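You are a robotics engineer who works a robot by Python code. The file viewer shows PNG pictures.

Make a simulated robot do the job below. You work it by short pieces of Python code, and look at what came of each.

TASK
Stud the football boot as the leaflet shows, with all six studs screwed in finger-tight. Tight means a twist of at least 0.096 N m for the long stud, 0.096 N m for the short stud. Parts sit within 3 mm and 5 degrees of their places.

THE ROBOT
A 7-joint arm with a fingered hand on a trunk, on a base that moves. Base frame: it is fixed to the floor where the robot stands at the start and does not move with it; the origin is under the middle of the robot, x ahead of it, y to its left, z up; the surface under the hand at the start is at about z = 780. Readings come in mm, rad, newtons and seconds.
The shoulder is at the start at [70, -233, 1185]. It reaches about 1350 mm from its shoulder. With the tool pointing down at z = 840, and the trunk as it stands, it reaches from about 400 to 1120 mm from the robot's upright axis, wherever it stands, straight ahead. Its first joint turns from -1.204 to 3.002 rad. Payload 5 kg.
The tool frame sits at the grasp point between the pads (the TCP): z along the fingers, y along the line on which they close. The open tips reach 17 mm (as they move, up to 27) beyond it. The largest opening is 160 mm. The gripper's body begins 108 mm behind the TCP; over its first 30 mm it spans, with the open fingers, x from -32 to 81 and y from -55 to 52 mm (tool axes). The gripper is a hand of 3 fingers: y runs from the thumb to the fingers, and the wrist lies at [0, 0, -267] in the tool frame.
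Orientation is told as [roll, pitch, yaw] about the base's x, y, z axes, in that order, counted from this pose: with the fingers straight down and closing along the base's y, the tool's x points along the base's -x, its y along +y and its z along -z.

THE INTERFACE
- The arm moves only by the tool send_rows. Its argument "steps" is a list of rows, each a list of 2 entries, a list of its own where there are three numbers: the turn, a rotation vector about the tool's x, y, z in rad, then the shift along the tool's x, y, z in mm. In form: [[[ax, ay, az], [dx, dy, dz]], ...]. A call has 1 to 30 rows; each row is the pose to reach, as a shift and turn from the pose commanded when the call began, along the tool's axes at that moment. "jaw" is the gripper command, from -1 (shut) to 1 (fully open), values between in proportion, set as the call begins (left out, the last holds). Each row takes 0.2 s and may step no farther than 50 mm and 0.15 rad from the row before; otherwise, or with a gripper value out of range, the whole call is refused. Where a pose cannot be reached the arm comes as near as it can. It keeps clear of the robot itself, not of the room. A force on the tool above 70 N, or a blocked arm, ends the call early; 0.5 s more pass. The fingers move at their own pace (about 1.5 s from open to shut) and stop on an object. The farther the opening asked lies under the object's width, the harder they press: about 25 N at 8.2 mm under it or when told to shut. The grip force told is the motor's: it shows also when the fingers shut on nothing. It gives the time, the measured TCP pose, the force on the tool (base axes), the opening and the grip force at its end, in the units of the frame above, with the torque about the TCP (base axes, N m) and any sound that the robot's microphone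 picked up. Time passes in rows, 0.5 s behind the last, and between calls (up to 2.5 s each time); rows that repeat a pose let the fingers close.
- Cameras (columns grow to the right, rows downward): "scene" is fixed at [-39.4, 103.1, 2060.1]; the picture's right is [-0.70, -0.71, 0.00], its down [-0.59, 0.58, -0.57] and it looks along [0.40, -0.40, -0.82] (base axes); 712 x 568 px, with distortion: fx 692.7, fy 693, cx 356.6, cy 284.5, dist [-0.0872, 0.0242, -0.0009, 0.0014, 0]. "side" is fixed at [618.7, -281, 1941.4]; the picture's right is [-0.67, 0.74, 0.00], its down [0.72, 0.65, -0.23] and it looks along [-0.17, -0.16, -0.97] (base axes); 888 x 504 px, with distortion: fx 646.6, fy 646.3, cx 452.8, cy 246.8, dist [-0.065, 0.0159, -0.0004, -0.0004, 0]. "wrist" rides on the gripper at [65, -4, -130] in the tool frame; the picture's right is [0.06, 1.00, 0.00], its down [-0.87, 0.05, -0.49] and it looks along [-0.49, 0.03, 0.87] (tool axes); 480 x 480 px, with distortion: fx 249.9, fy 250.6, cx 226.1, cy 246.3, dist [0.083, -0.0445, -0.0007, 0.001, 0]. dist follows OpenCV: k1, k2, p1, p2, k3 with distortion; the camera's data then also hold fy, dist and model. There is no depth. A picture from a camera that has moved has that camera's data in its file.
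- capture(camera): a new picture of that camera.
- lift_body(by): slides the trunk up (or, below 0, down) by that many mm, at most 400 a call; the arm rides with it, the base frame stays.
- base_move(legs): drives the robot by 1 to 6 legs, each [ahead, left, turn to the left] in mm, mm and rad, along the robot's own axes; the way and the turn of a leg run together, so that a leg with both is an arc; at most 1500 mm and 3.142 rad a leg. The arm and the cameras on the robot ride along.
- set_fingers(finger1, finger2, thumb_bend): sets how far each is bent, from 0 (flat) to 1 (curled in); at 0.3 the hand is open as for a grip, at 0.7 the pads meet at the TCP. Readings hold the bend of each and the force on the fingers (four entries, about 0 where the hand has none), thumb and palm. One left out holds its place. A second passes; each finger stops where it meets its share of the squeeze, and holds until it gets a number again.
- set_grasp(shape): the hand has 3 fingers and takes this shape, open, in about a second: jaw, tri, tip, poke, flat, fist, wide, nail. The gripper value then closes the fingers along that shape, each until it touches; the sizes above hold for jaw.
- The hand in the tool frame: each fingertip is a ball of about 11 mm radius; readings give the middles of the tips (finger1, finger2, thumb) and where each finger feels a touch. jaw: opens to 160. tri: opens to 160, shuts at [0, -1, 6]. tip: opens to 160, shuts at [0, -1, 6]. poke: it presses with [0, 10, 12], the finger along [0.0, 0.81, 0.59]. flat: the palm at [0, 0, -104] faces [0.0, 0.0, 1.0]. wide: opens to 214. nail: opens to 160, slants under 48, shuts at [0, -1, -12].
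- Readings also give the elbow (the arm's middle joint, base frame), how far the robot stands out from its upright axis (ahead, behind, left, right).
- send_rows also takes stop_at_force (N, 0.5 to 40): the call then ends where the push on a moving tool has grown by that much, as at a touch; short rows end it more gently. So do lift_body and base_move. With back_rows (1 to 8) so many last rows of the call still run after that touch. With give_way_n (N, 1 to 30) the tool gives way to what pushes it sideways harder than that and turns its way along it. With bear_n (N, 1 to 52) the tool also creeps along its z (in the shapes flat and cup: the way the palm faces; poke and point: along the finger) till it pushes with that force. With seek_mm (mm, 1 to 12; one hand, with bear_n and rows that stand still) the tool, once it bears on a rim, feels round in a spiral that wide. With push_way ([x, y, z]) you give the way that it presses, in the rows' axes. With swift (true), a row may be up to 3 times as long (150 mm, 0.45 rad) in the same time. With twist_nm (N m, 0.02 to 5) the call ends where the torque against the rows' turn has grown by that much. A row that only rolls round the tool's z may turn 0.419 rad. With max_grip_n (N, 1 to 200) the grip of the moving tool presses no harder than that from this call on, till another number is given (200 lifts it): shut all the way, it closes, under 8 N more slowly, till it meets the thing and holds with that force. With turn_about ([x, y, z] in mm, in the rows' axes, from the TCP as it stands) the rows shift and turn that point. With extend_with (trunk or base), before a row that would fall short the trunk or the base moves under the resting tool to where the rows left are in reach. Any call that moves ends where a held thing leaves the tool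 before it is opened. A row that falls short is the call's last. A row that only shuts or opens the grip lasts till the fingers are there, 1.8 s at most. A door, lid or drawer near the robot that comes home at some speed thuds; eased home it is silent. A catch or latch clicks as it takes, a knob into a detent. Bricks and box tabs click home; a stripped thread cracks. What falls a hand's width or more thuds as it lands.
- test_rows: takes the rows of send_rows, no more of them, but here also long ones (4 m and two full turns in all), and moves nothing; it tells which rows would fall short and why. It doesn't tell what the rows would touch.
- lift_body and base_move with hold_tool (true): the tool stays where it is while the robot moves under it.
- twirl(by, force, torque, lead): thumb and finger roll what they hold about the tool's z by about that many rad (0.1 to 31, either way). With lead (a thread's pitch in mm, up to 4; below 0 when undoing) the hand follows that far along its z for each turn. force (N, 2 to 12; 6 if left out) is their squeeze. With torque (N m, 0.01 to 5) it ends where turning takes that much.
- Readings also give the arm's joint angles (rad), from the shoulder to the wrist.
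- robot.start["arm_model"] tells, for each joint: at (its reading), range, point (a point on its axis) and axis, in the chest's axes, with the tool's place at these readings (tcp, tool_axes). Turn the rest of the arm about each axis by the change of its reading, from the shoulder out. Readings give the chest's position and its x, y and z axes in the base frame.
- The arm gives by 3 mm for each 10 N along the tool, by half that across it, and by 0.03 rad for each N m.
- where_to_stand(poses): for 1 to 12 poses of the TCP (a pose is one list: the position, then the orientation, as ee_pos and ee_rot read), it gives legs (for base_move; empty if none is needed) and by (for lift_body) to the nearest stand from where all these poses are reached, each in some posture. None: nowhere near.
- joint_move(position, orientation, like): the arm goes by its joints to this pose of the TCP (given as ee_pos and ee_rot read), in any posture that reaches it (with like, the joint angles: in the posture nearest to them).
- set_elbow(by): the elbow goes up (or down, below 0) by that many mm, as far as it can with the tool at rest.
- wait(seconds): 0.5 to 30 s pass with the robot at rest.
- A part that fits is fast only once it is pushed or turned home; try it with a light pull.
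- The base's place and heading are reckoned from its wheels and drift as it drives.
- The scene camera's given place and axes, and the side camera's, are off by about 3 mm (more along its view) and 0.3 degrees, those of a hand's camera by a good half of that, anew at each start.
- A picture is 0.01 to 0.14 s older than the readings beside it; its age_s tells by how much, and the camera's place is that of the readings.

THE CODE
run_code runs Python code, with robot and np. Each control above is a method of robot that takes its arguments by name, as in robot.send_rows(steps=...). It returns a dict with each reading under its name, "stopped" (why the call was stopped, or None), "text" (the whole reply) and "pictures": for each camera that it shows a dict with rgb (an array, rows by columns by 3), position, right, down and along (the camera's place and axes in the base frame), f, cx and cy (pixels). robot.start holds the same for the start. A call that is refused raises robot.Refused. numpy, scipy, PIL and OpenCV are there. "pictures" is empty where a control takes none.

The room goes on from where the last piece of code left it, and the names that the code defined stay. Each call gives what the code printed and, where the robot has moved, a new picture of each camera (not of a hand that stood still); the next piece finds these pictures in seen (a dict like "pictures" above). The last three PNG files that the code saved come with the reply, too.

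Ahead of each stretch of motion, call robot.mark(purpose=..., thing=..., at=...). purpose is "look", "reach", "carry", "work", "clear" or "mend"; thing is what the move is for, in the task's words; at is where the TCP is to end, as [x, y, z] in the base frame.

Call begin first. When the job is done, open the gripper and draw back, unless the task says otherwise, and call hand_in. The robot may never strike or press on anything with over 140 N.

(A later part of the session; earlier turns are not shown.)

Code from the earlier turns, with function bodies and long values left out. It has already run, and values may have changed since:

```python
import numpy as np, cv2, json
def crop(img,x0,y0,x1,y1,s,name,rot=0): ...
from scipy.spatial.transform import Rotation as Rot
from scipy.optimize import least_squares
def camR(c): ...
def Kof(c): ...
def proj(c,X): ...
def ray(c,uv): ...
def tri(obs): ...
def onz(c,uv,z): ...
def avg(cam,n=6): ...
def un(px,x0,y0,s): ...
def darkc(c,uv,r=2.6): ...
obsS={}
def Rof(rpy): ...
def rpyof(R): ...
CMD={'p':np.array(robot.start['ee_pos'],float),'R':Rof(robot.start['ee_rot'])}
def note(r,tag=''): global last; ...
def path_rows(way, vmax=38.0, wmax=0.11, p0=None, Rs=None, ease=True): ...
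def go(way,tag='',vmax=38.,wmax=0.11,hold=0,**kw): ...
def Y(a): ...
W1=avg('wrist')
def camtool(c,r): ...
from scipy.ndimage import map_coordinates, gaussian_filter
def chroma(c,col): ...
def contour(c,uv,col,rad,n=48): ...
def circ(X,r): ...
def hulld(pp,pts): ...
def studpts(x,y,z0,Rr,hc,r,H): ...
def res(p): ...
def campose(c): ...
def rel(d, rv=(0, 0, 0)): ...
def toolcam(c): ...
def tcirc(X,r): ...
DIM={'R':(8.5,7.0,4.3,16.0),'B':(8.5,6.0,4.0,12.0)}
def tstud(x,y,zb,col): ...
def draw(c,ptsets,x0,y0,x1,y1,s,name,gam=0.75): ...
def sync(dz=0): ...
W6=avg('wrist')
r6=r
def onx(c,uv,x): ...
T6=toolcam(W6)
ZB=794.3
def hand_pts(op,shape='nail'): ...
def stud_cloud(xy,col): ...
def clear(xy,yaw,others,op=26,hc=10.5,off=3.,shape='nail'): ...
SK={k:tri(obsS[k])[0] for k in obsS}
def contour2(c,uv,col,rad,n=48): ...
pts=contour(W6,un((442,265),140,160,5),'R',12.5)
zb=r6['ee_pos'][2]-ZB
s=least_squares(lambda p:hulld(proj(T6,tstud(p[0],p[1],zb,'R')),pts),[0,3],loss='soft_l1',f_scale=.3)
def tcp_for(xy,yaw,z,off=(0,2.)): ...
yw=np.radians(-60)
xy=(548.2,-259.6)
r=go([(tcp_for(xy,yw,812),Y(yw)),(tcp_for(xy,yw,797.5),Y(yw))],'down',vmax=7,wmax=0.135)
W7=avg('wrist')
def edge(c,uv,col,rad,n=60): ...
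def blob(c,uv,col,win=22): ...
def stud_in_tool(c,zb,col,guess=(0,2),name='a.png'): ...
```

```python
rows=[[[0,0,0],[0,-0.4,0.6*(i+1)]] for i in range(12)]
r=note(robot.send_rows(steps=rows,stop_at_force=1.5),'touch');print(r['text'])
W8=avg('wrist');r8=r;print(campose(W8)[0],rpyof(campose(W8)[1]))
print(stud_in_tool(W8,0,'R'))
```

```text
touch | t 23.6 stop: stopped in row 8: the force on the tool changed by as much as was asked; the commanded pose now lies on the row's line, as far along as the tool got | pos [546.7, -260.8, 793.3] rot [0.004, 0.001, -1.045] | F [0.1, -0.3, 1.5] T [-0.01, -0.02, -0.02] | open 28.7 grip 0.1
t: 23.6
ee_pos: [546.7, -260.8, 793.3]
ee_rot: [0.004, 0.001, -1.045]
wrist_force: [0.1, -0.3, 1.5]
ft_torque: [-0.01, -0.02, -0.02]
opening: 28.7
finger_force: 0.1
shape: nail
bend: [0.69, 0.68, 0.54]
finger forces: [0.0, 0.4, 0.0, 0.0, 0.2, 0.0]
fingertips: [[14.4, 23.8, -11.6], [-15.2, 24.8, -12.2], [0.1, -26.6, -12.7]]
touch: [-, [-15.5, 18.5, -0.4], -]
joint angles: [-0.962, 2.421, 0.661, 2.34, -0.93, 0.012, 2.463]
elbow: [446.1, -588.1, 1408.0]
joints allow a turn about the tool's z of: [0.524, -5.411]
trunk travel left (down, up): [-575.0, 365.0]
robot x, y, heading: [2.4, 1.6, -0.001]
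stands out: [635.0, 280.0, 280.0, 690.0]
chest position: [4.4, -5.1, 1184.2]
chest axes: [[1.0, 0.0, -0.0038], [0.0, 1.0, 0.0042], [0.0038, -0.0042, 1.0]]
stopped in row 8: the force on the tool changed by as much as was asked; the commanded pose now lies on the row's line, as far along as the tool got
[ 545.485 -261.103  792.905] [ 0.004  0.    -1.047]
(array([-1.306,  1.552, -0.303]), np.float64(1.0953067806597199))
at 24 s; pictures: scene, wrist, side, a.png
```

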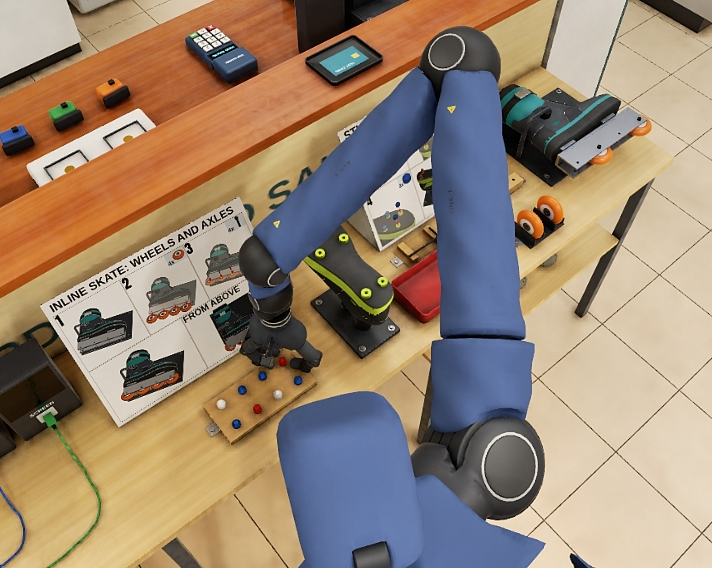

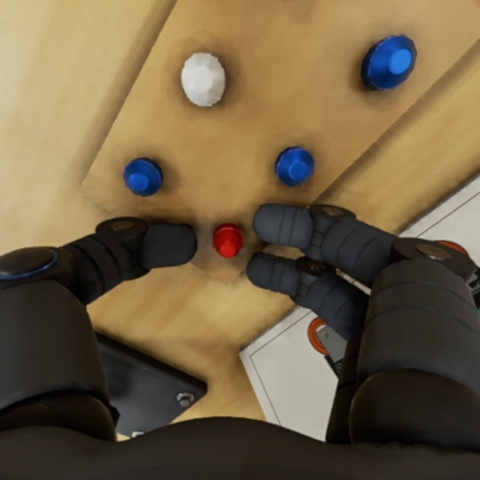

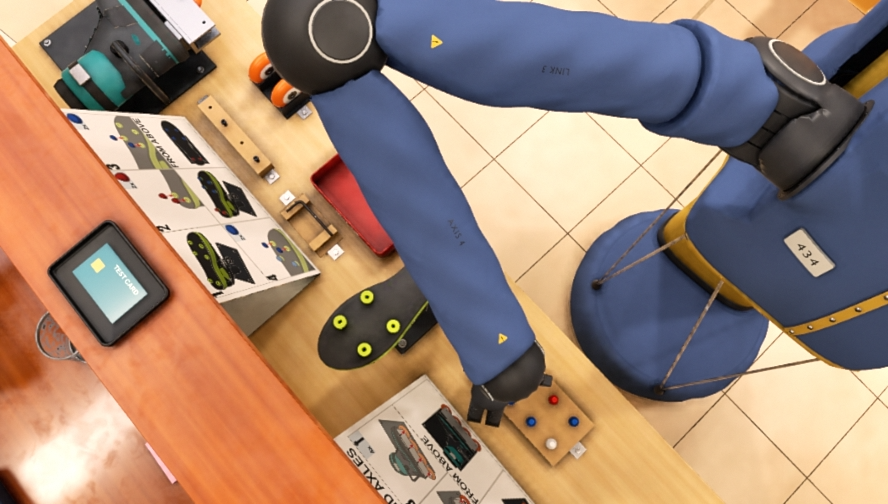

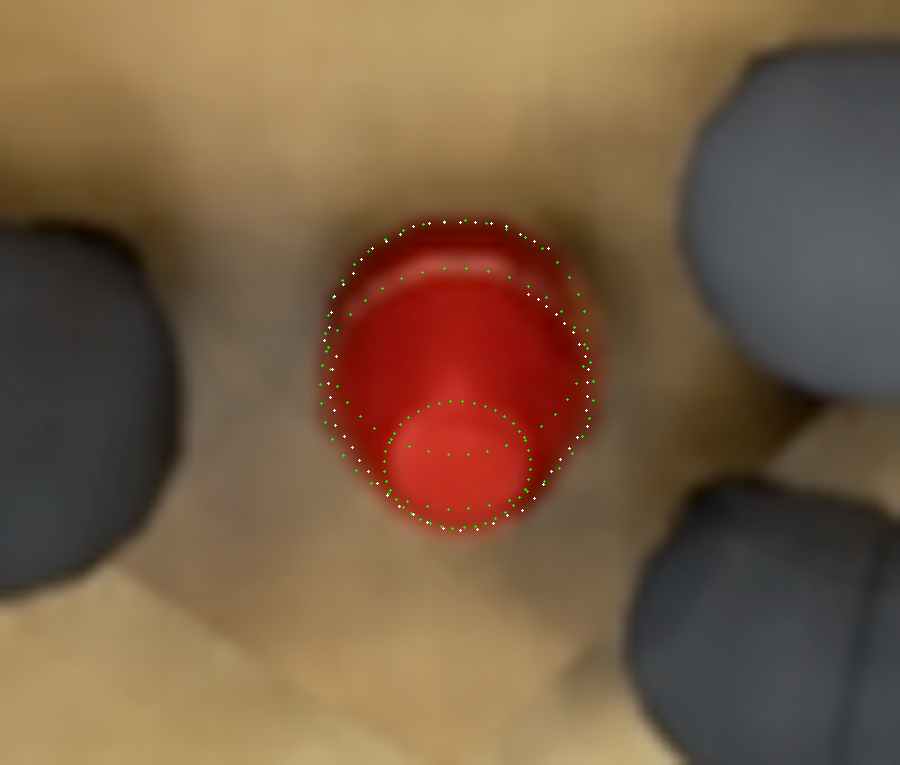

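```python
CMD['p']=np.array([546.3,-260.9,793.6])
r=note(robot.send_rows(steps=[[[0,0,0],[0,0,-0.8]]]*6,jaw=-1,max_grip_n=10),'close');print(r['text'])
W9=avg('wrist');r9=r
crop(W9['rgb'],160,180,300,300,7,'a.png')
```

```text
close | t 25.2 stop: None | pos [546.3, -261.0, 793.8] rot [0.004, 0.001, -1.045] | F [0.3, 0.7, -0.9] T [-0.03, 0.01, 0.01] | open 4.6 grip 7.1
t: 25.2
ee_pos: [546.3, -261.0, 793.8]
ee_rot: [0.004, 0.001, -1.045]
wrist_force: [0.3, 0.7, -0.9]
mean force: [0.05, 0.39, 0.67]
ft_torque: [-0.03, 0.01, 0.01]
opening: 4.6
finger_force: 7.1
shape: nail
bend: [0.73, 0.75, 0.59]
finger forces: [3.2, 1.8, 0.0, 0.1, 3.8, 0.0]
fingertips: [[14.3, 12.6, -12.1], [-14.4, 8.9, -12.7], [0.5, -14.2, -14.4]]
touch: [[7.5, 6.9, -6.1], [-7.6, 5.1, -9.3], [0.0, -5.8, -9.6]]
joint angles: [-0.962, 2.421, 0.661, 2.34, -0.932, 0.014, 2.463]
elbow: [444.4, -586.8, 1412.1]
joints allow a turn about the tool's z of: [0.524, -5.411]
trunk travel left (down, up): [-575.0, 365.0]
robot x, y, heading: [2.4, 1.6, -0.001]
stands out: [626.0, 280.0, 280.0, 690.0]
chest position: [4.4, -5.1, 1184.1]
chest axes: [[1.0, 0.0001, -0.0038], [0.0, 1.0, 0.0041], [0.0038, -0.0041, 1.0]]
at 25 s; pictures: scene, wrist, side, a.png
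```

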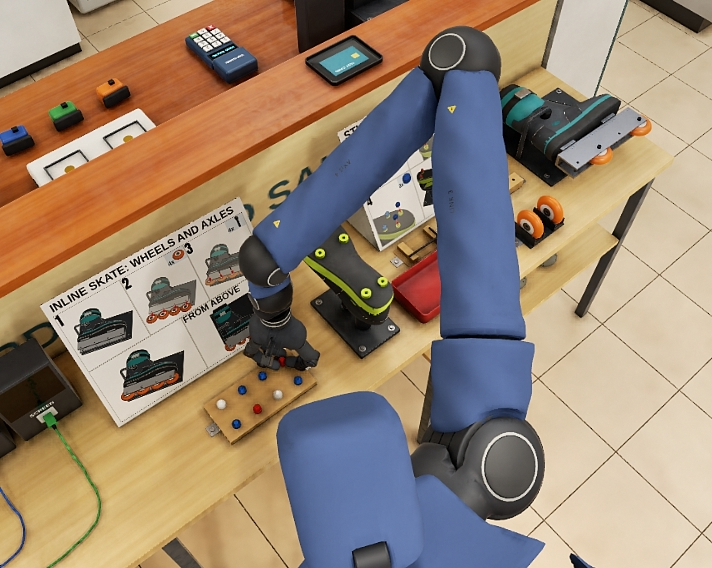

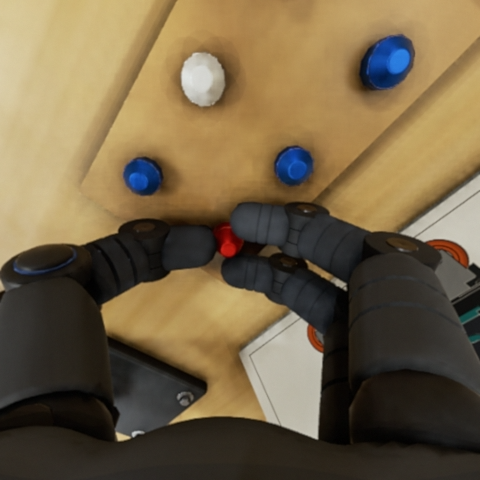

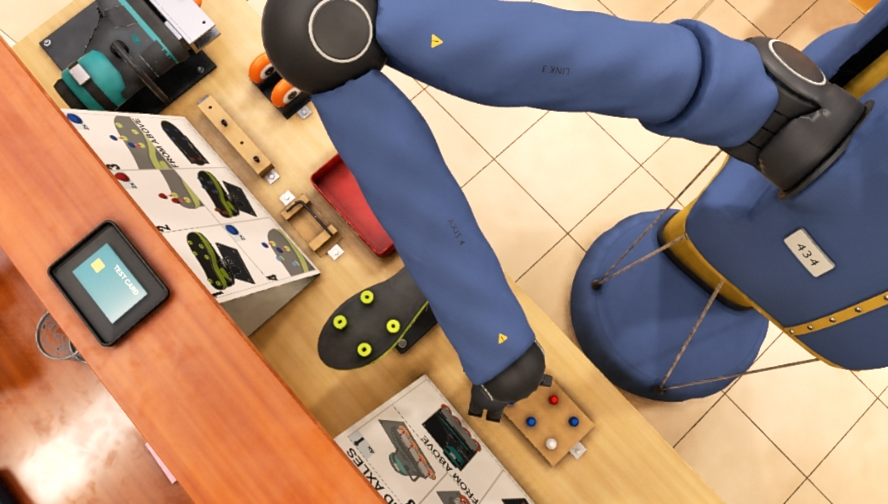

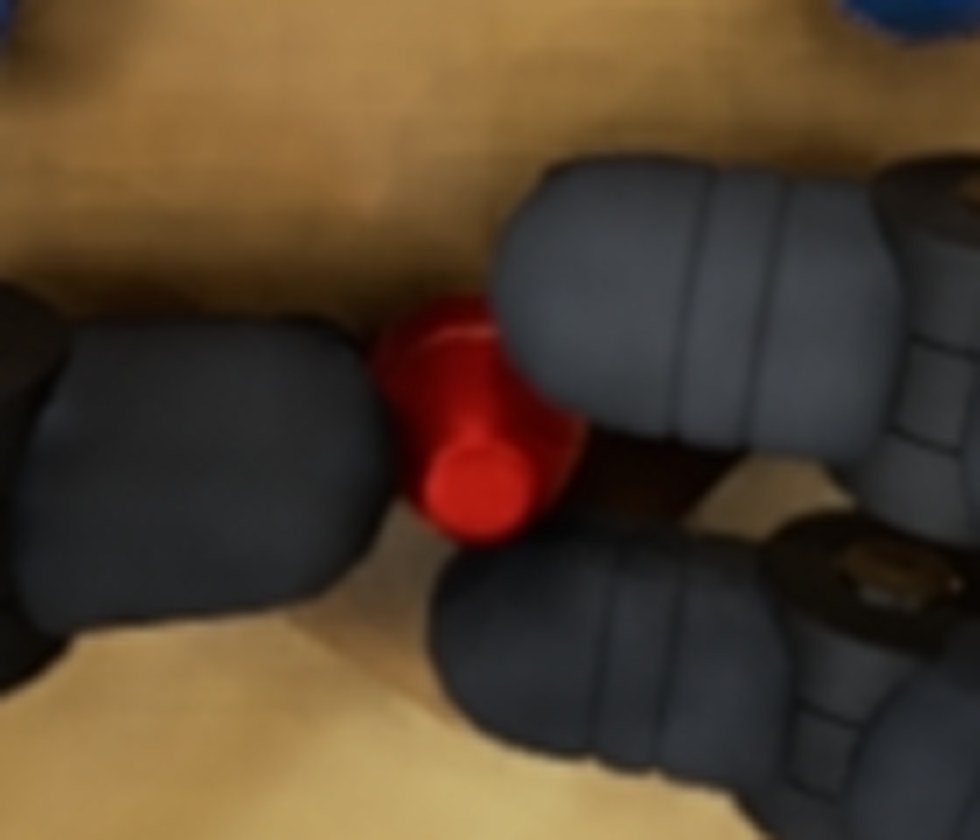

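```python
CMD['p']=np.array([546.3,-260.9,794.2])
robot.mark(purpose="carry",thing="first long (red) stud",at=[465,-462,972])
rows=[[[0,0,0],[0,0,-d]] for d in (0,1,3,6,10,16,23,30)]
r=note(robot.send_rows(steps=rows),'lift');print(r['text']);CMD['p']=CMD['p']+[0,0,30]
W10=avg('wrist');r10=r
crop(W10['rgb'],160,180,300,300,7,'a.png')
```

```text
lift | t 27.4 stop: None | pos [546.5, -261.9, 823.2] rot [-0.001, 0.0, -1.045] | F [-0.5, -1.0, 0.0] T [-0.01, 0.01, 0.02] | open 2.9 grip 7.1
t: 27.4
ee_pos: [546.5, -261.9, 823.2]
ee_rot: [-0.001, 0.0, -1.045]
wrist_force: [-0.5, -1.0, 0.0]
ft_torque: [-0.01, 0.01, 0.02]
opening: 2.9
finger_force: 7.1
shape: nail
bend: [0.74, 0.75, 0.6]
finger forces: [4.3, 2.9, 0.0, 0.1, 4.7, 0.0]
fingertips: [[15.0, 12.1, -11.0], [-14.7, 9.0, -11.9], [-0.5, -14.9, -12.2]]
touch: [[8.2, 7.7, -5.3], [-7.4, 6.2, -8.8], [1.8, -5.6, -8.4]]
joint angles: [-0.904, 2.416, 0.67, 2.351, -0.953, 0.073, 2.47]
elbow: [430.3, -588.6, 1430.1]
joints allow a turn about the tool's z of: [0.524, -5.411]
trunk travel left (down, up): [-575.0, 365.0]
robot x, y, heading: [2.4, 1.6, -0.001]
stands out: [626.0, 280.0, 280.0, 692.0]
chest position: [4.2, -5.3, 1184.1]
chest axes: [[1.0, 0.0001, -0.0036], [-0.0001, 1.0, 0.0043], [0.0036, -0.0043, 1.0]]
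at 27 s; pictures: scene, wrist, side, a.png
```

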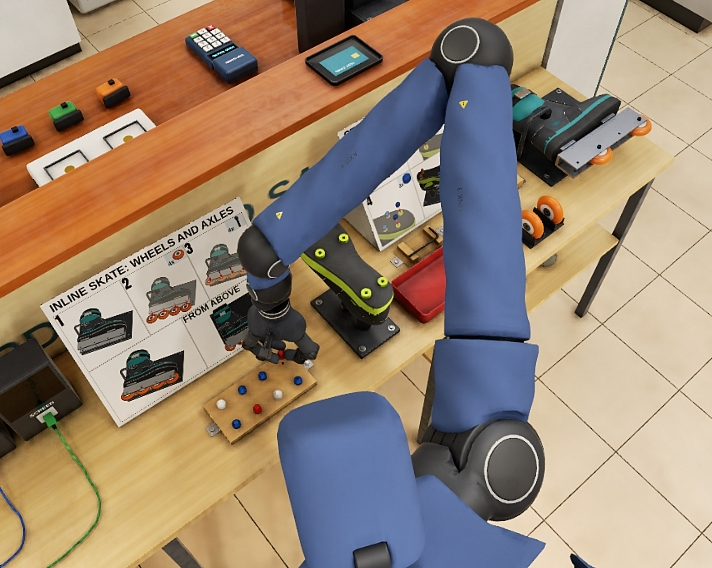

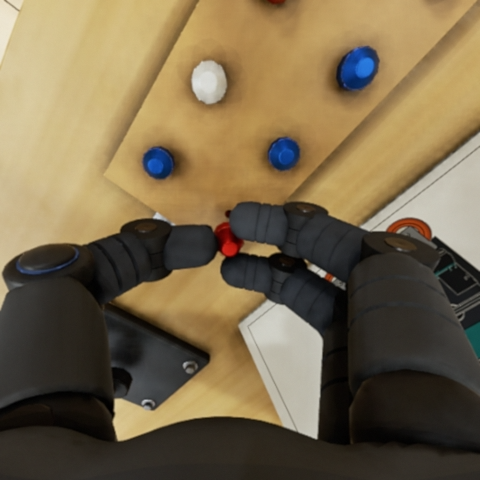

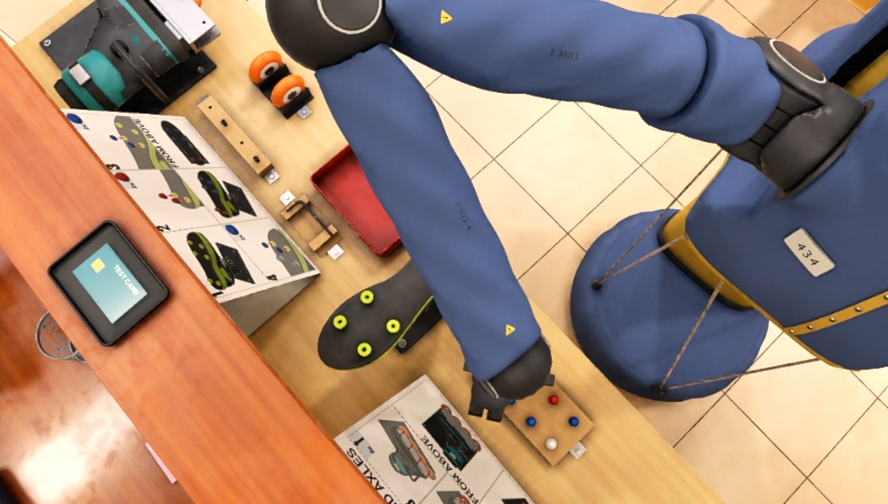

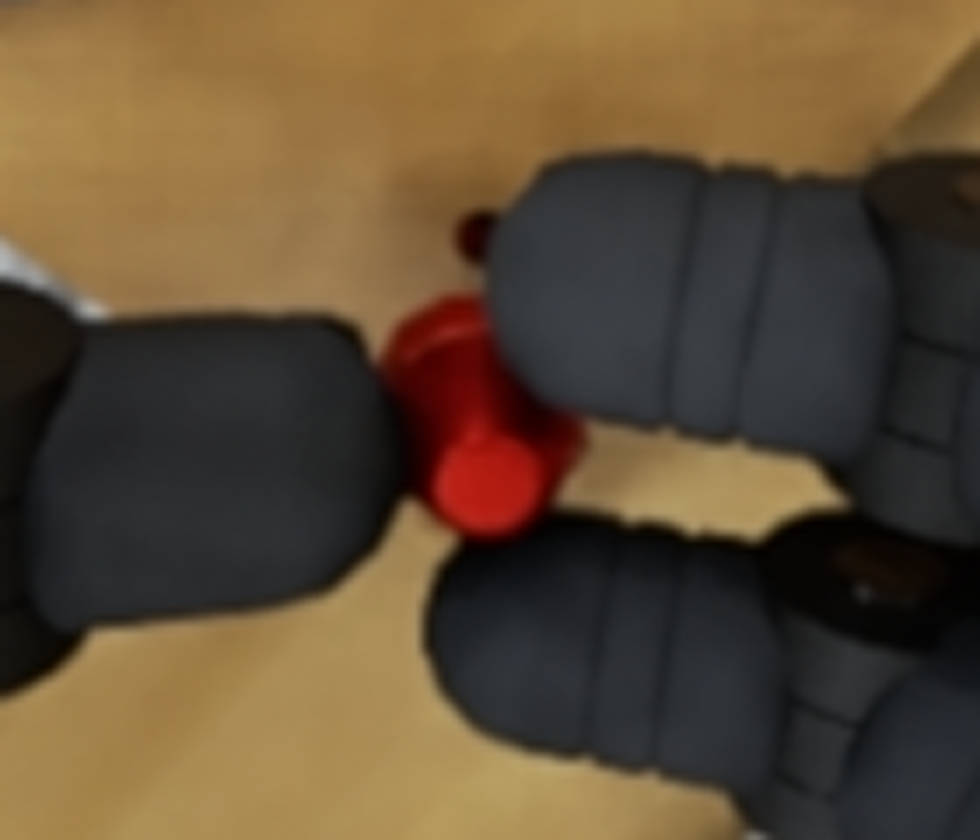

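```python
print({k:v.round(1) for k,v in SK.items()})
yw=0.
r=go([([538,-280,950],Y(-0.7)),([505,-365,1012],Y(-0.3)),(tcp_for((465.2,-461.5),yw,1002),Y(yw))],'over HR',vmax=30,wmax=0.12);print(r['text'])
W11=avg('wrist');r11=r;print(campose(W11)[0],rpyof(campose(W11)[1]),CMD['p'])
crop(W11['rgb'],160,160,320,300,7,'a.png')
```

```text
{'HR': array([ 464.9, -462.1,  968.8]), 'HL': array([ 468.6, -421.2,  968.7]), 'MR': array([ 593.9, -482.5,  968.6]), 'ML': array([ 598.7, -422. ,  971.5]), 'TR': array([ 649. , -486.6,  968.7]), 'TL': array([ 653.2, -430.1,  971.6])}
over HR | t 30.6 stop: None | pos [464.7, -463.4, 1001.7] rot [-0.001, -0.001, 0.004] | F [0.4, 0.0, 0.5] T [-0.05, 0.01, -0.03] | open 1.2 grip 7.0
t: 30.6
ee_pos: [464.7, -463.4, 1001.7]
ee_rot: [-0.001, -0.001, 0.004]
wrist_force: [0.4, 0.0, 0.5]
ft_torque: [-0.05, 0.01, -0.03]
opening: 1.2
finger_force: 7.0
shape: nail
bend: [0.74, 0.75, 0.6]
finger forces: [4.8, 4.5, 0.0, 0.0, 6.4, 0.0]
fingertips: [[15.0, 12.1, -11.0], [-15.5, 8.3, -12.2], [-0.5, -14.9, -12.2]]
touch: [[7.7, 6.5, -3.8], [-6.7, 5.1, -8.4], [1.6, -5.9, -8.0]]
joint angles: [-0.068, 2.121, 0.182, 2.396, -1.211, 0.424, 0.97]
elbow: [126.0, -709.5, 1479.1]
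joints allow a turn about the tool's z of: [1.92, -3.84]
trunk travel left (down, up): [-575.0, 365.0]
robot x, y, heading: [2.4, 1.6, -0.001]
stands out: [527.0, 280.0, 280.0, 818.0]
chest position: [1.9, -5.5, 1183.7]
chest axes: [[1.0, 0.0, -0.0021], [0.0, 1.0, 0.0054], [0.0021, -0.0054, 1.0]]
[ 464.557 -464.203 1001.928] [-0.001  0.001  0.002] [ 465.2 -463.5 1002. ]
at 31 s; pictures: scene, wrist, side, a.png
```

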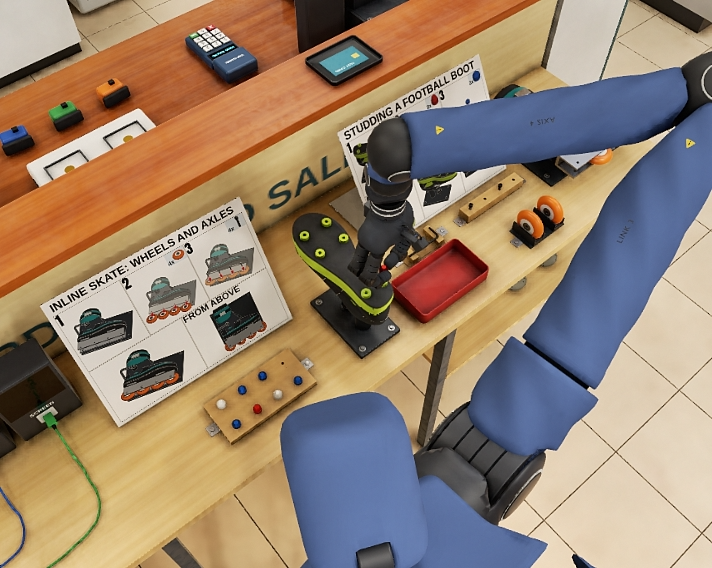

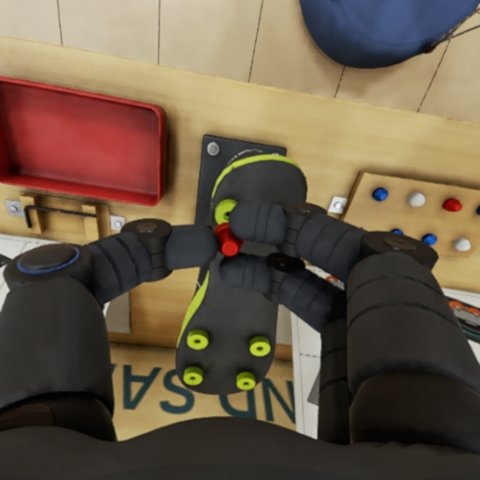

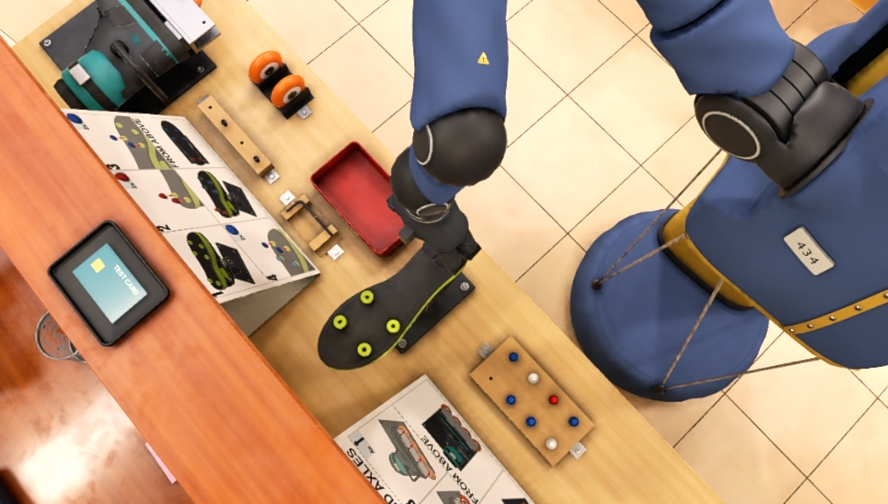

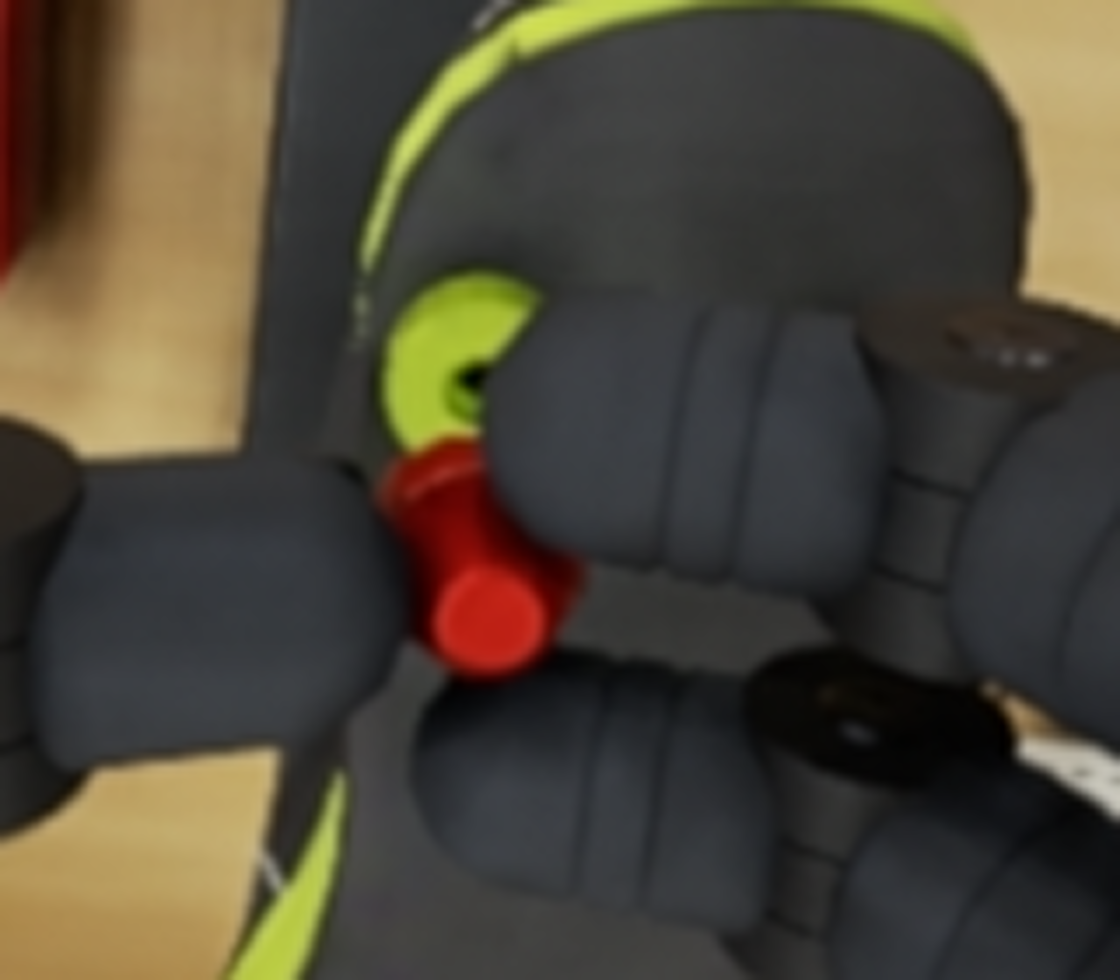

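```python
def ringfit(c,uv,rad,g,sign=-1,arc=(0,360),n=48,w=(0.7,1.35)):
    pts=[];st=[]
    for a in np.radians(np.linspace(arc[0],arc[1],n)):
        rr=np.arange(rad*w[0],rad*w[1],0.05); xs=uv[0]+rr*np.cos(a); ys=uv[1]+rr*np.sin(a)
        v=map_coordinates(g,[ys,xs],order=3,mode='nearest'); dv=sign*np.gradient(v)
        dv=np.convolve(dv,np.ones(9)/9,'same'); i=np.argmax(dv[5:-5])+5
        pts.append((xs[i],ys[i]))
    return np.array(pts)
def circ_on_plane(c,pts,z,r=None):
    Q=np.array([onz(c,p,z)[:2] for p in pts]); m=Q.mean(0)
    if r is None: s=least_squares(lambda p:np.linalg.norm(Q-p[:2],axis=1)-p[2],[*m,5],loss='soft_l1',f_scale=.15)
    else: s=least_squares(lambda p:np.linalg.norm(Q-p[:2],axis=1)-r,m,loss='soft_l1',f_scale=.15)
    return s.x,np.std(s.fun)
T=toolcam(W11)
for nm,c,uv in [('W8',W8,(228.5,249.3)),('W9',W9,(228,249.5)),('W10',W10,(229.4,249)),('W11',W11,(229.4,248.3))]:
    pts=ringfit(c,uv,7.7,c['fl'][...,1]+0.3*c['fl'][...,0],arc=(150,390))
    print(nm,'top',circ_on_plane(T,pts,-16.6))
# boss top
g=W11['fl'][...,1]
pb=ringfit(W11,un((478,385),160,160,7),14,g,arc=(140,215),w=(0.7,1.3))
print('boss left arc',circ_on_plane(T,pb,32.3,10.3))
print('hole',onz(T,un((476,391),160,160,7),32.3))
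sw={'MR':(197,339),'ML':(259,346),'TR':(192,376),'TL':(246,381)}
for k in sw:
    w=darkc(W11,(sw[k][0],sw[k][1]+1.5),2.8); print(k,w,tri([obsS[k][-1],(W11,w)]),onz(W11,w,969.5),onz(W1,obsS[k][-1][1],969.5))
# full boss circles in W1
for k in ('HR','HL'):
    pts=ringfit(W1,obsS[k][-1][1],12,W1['fl'][...,1]); print(k,circ_on_plane(W1,pts,969.5))
crop(W11['rgb'],170,320,290,400,9,'b.png')
def studrings(p,col):
    x,y,zb,tx,ty=p;Rr,hc,r,H=DIM[col];Rm=Rot.from_rotvec([tx,ty,0]).as_matrix()
    return [circ([0,0,-h],rr)@Rm.T+[x,y,zb] for h,rr in((0,Rr),(hc,Rr),(H,r))]
draw(W11,[(proj(T,np.concatenate(studrings([-0.8,1.9,-0.6,0.04,0],'R'))),(0,255,0)),(pb,(255,0,255))],195,190,265,265,14,'a.png')
```

```text
W8 top (array([-0.379,  1.66 ,  4.023]), np.float64(0.3445980066778751))
W9 top (array([0.056, 1.748, 4.053]), np.float64(0.4081431276153867))
W10 top (array([0.354, 2.408, 4.024]), np.float64(0.3539675030168628))
W11 top (array([0.535, 2.46 , 4.172]), np.float64(0.16563062204763973))
boss left arc (array([-0.861,  2.894]), np.float64(0.1581377548746848))
hole [-1.516  1.901 32.3  ]
MR [196.86 340.93] (array([ 594.751, -482.508,  968.649]), [np.float64(0.13764155835862762), np.float64(0.13764155835866035)]) [ 593.695 -482.293  969.5  ] [ 594.196 -482.537  969.5  ]
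ML [259.387 348.164] (array([ 600.53 , -422.564,  968.526]), [np.float64(0.07595503847275133), np.float64(0.07595503847289806)]) [ 599.308 -422.76   969.5  ] [ 599.864 -422.768  969.5  ]
TR [192.127 377.819] (array([ 650.899, -486.792,  967.774]), [np.float64(0.16177437991679958), np.float64(0.1617743799170076)]) [ 648.202 -486.429  969.5  ] [ 649.337 -486.702  969.5  ]
TL [245.73 383.07] (array([ 656.539, -430.219,  967.308]), [np.float64(0.3867053110290466), np.float64(0.38670531102891753)]) [ 652.983 -430.352  969.5  ] [ 654.575 -430.81   969.5  ]
HR (array([ 465.834, -462.039,    9.752]), np.float64(0.07988244607373399))
HL (array([ 469.447, -421.163,    9.919]), np.float64(0.14927097900831066))
at 31 s; pictures: b.png, a.png
```

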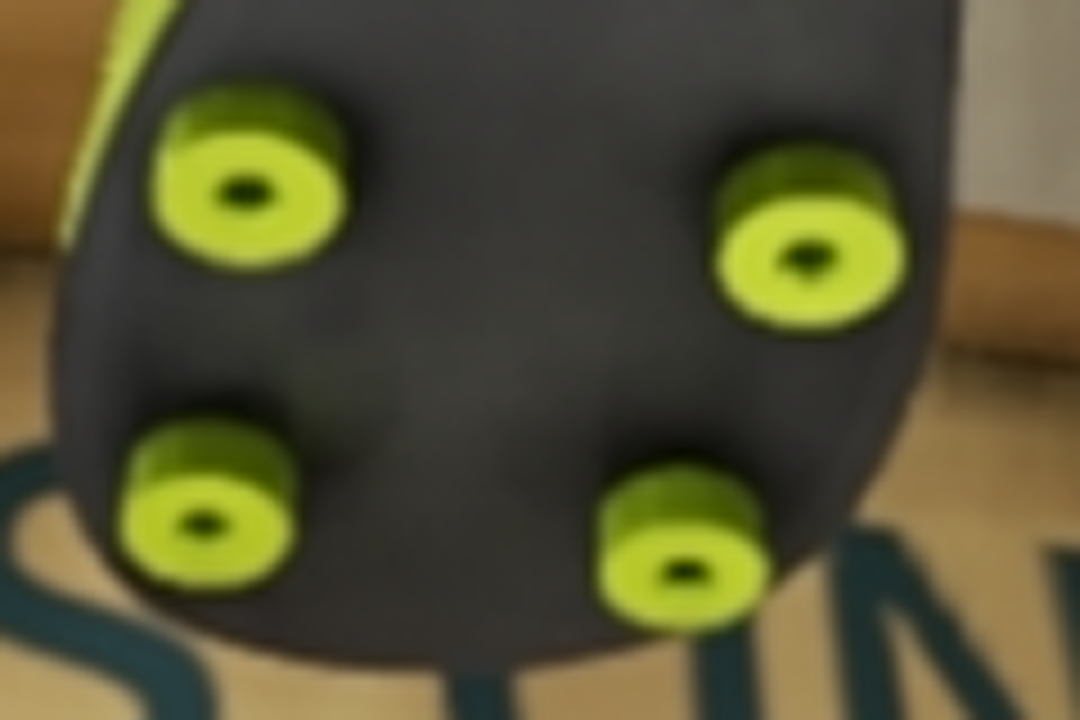

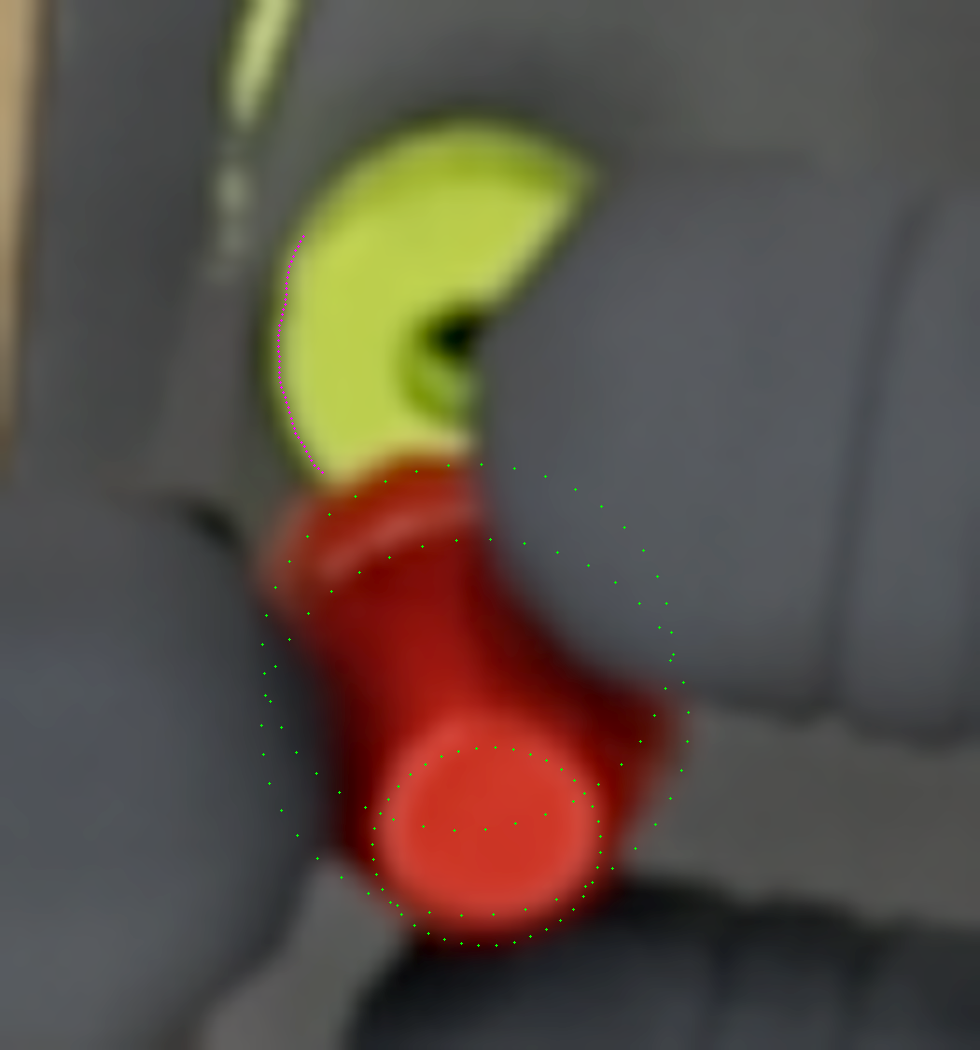

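```python
d=CMD['R']@np.array([-1.1,1.0,0])
r=go([(CMD['p']+d+[0,0,-20],CMD['R'])],'approach',vmax=8)
W12=avg('wrist');r12=r;print(campose(W12)[0])
rows=[[[0,0,0],[0,0,0.7*(i+1)]] for i in range(22)]
r=note(robot.send_rows(steps=rows,stop_at_force=1.5),'touch');print(r['text'])
W13=avg('wrist');r13=r;print(campose(W13)[0])
crop(W12['rgb'],180,190,280,280,10,'a.png');crop(W13['rgb'],180,190,280,280,10,'b.png')
S13=avg('scene');crop(S13['rgb'],345,235,425,315,12,'c.png')
```

```text
approach | t 31.8 stop: None | pos [465.5, -463.2, 981.7] rot [-0.006, 0.001, 0.003] | F [0.1, 0.7, -1.1] T [0.0, 0.01, -0.03] | open 0.8 grip 7.4
[ 465.866 -461.418  981.073]
touch | t 33.9 stop: stopped in row 8: the force on the tool changed by as much as was asked; the commanded pose now lies on the row's line, as far along as the tool got | pos [464.7, -463.5, 976.5] rot [-0.004, 0.001, 0.003] | F [-3.1, -1.3, -0.3] T [0.04, 0.03, -0.02] | open 0.5 grip 8.0
t: 33.9
ee_pos: [464.7, -463.5, 976.5]
ee_rot: [-0.004, 0.001, 0.003]
wrist_force: [-3.1, -1.3, -0.3]
ft_torque: [0.04, 0.03, -0.02]
opening: 0.5
finger_force: 8.0
shape: nail
bend: [0.74, 0.75, 0.6]
finger forces: [8.5, 3.5, 0.2, 0.0, 7.3, 0.0]
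fingertips: [[15.2, 10.9, -10.8], [-15.2, 6.5, -11.7], [-0.5, -14.9, -12.2]]
touch: [[9.1, 4.1, -2.2], [-7.8, 4.4, -9.8], [0.8, -5.8, -6.6]]
joint angles: [-0.115, 2.108, 0.176, 2.405, -1.189, 0.372, 0.984]
elbow: [141.8, -712.3, 1470.1]
joints allow a turn about the tool's z of: [1.92, -3.84]
trunk travel left (down, up): [-574.0, 366.0]
robot x, y, heading: [2.4, 1.6, -0.001]
stands out: [527.0, 280.0, 280.0, 822.0]
chest position: [1.7, -5.6, 1183.7]
chest axes: [[1.0, 0.0, -0.0019], [0.0001, 1.0, 0.0055], [0.0019, -0.0055, 1.0]]
stopped in row 8: the force on the tool changed by as much as was asked; the commanded pose now lies on the row's line, as far along as the tool got
[ 465.939 -462.913  976.364]
at 34 s; pictures: scene, wrist, side, a.png, b.png, c.png
```

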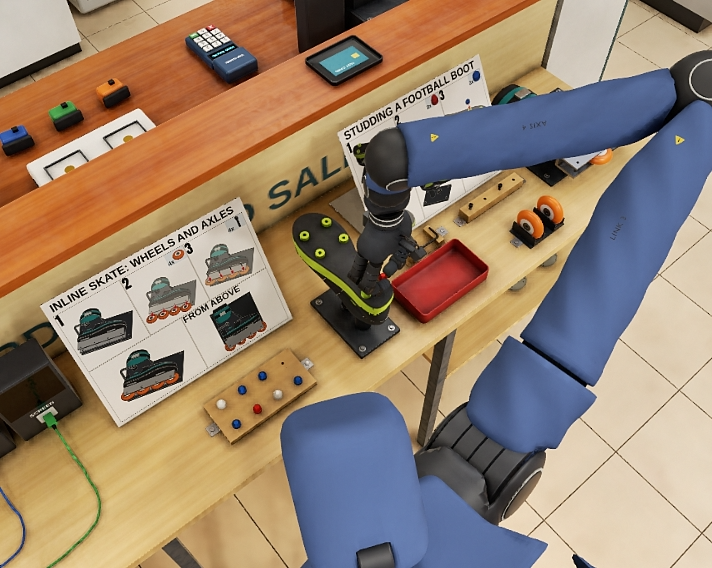

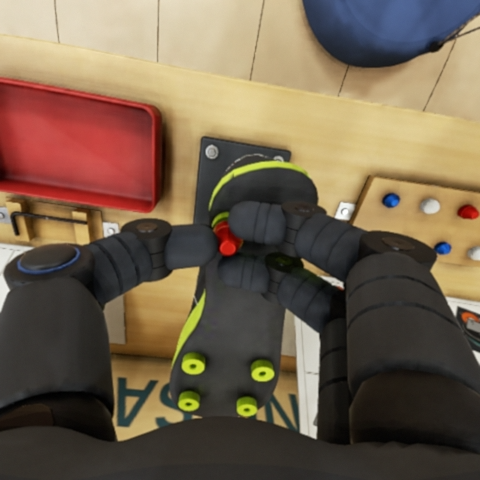

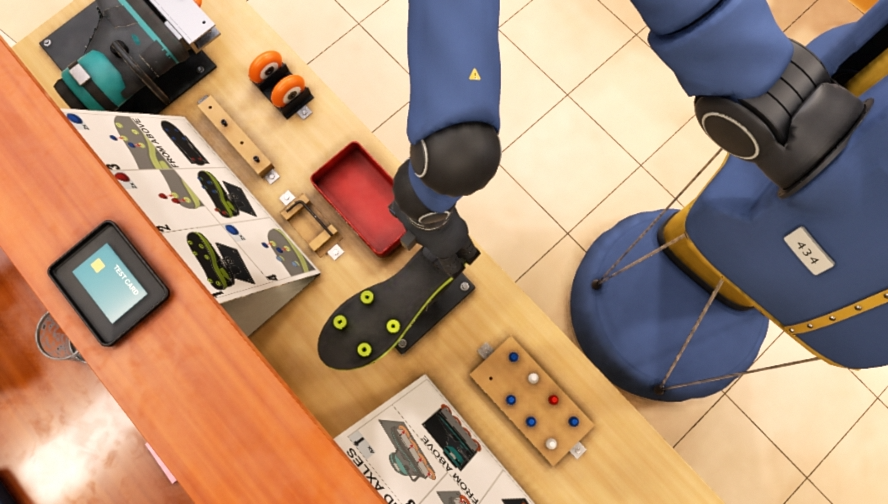

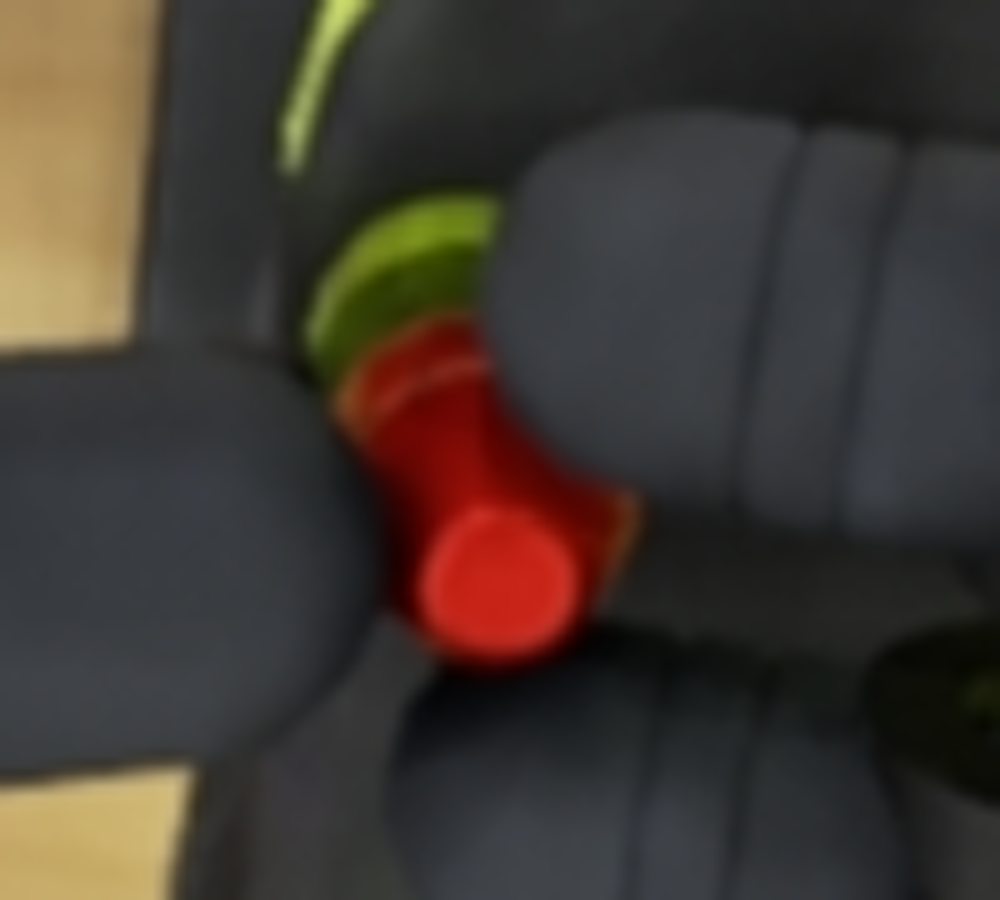

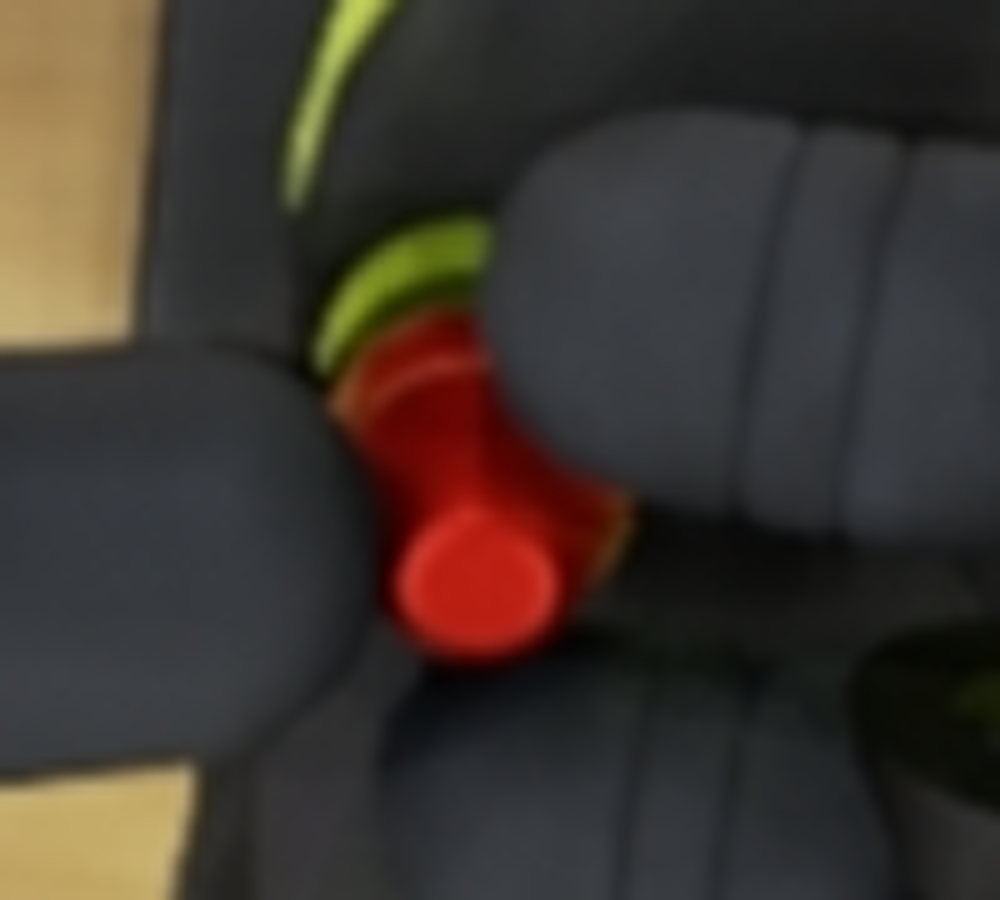

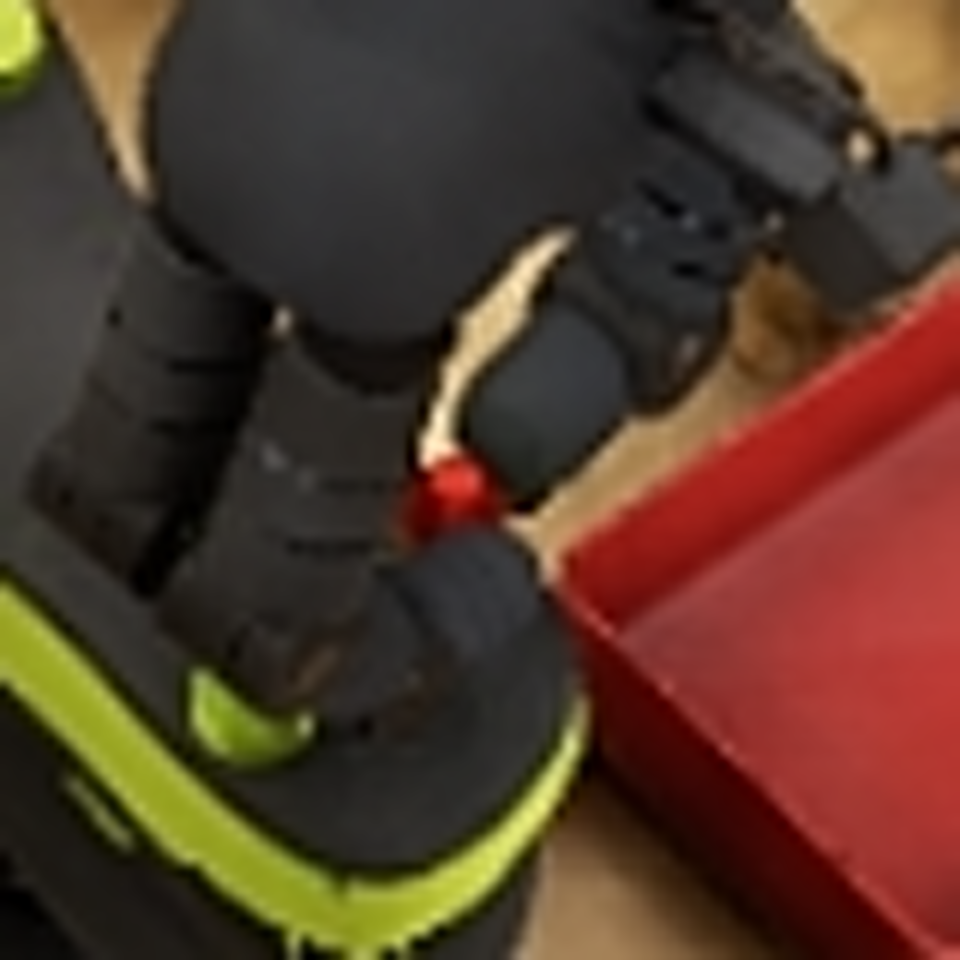

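```python
robot.mark(purpose="work",thing="first long (red) stud: screw into the right heel socket",at=[465,-463,969])
r=note(robot.send_rows(steps=[[[0,0,0],[0.7,-0.3,0]]]*5,bear_n=3),'seat');print(r['text'])
W14=avg('wrist');r14=r;print(campose(W14)[0])
crop(W14['rgb'],180,190,280,280,10,'a.png')
```

```text
seat | t 35.0 stop: None | pos [464.7, -463.5, 976.3] rot [-0.004, -0.001, 0.003] | F [0.0, -1.2, 3.1] T [0.04, 0.06, -0.02] | open 0.4 grip 9.8
t: 35.0
ee_pos: [464.7, -463.5, 976.3]
ee_rot: [-0.004, -0.001, 0.003]
wrist_force: [0.0, -1.2, 3.1]
mean force: [0.2, -1.78, 3.61]
ft_torque: [0.04, 0.06, -0.02]
opening: 0.4
finger_force: 9.8
shape: nail
bend: [0.74, 0.76, 0.6]
finger forces: [7.6, 4.9, 0.1, 0.0, 10.1, 0.0]
fingertips: [[15.2, 10.9, -10.8], [-15.2, 6.4, -13.1], [-0.5, -14.9, -12.2]]
touch: [[9.3, 5.2, -2.0], [-7.5, 5.0, -9.3], [0.6, -6.5, -5.5]]
joint angles: [-0.115, 2.107, 0.175, 2.407, -1.19, 0.37, 0.984]
elbow: [142.0, -714.1, 1468.9]
joints allow a turn about the tool's z of: [1.92, -3.84]
trunk travel left (down, up): [-574.0, 366.0]
robot x, y, heading: [2.4, 1.6, -0.001]
stands out: [527.0, 280.0, 280.0, 822.0]
chest position: [1.9, -5.4, 1183.7]
chest axes: [[1.0, 0.0, -0.002], [0.0, 1.0, 0.0053], [0.002, -0.0053, 1.0]]
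[ 465.811 -462.859  976.199]
at 35 s; pictures: scene, wrist, side, a.png
```

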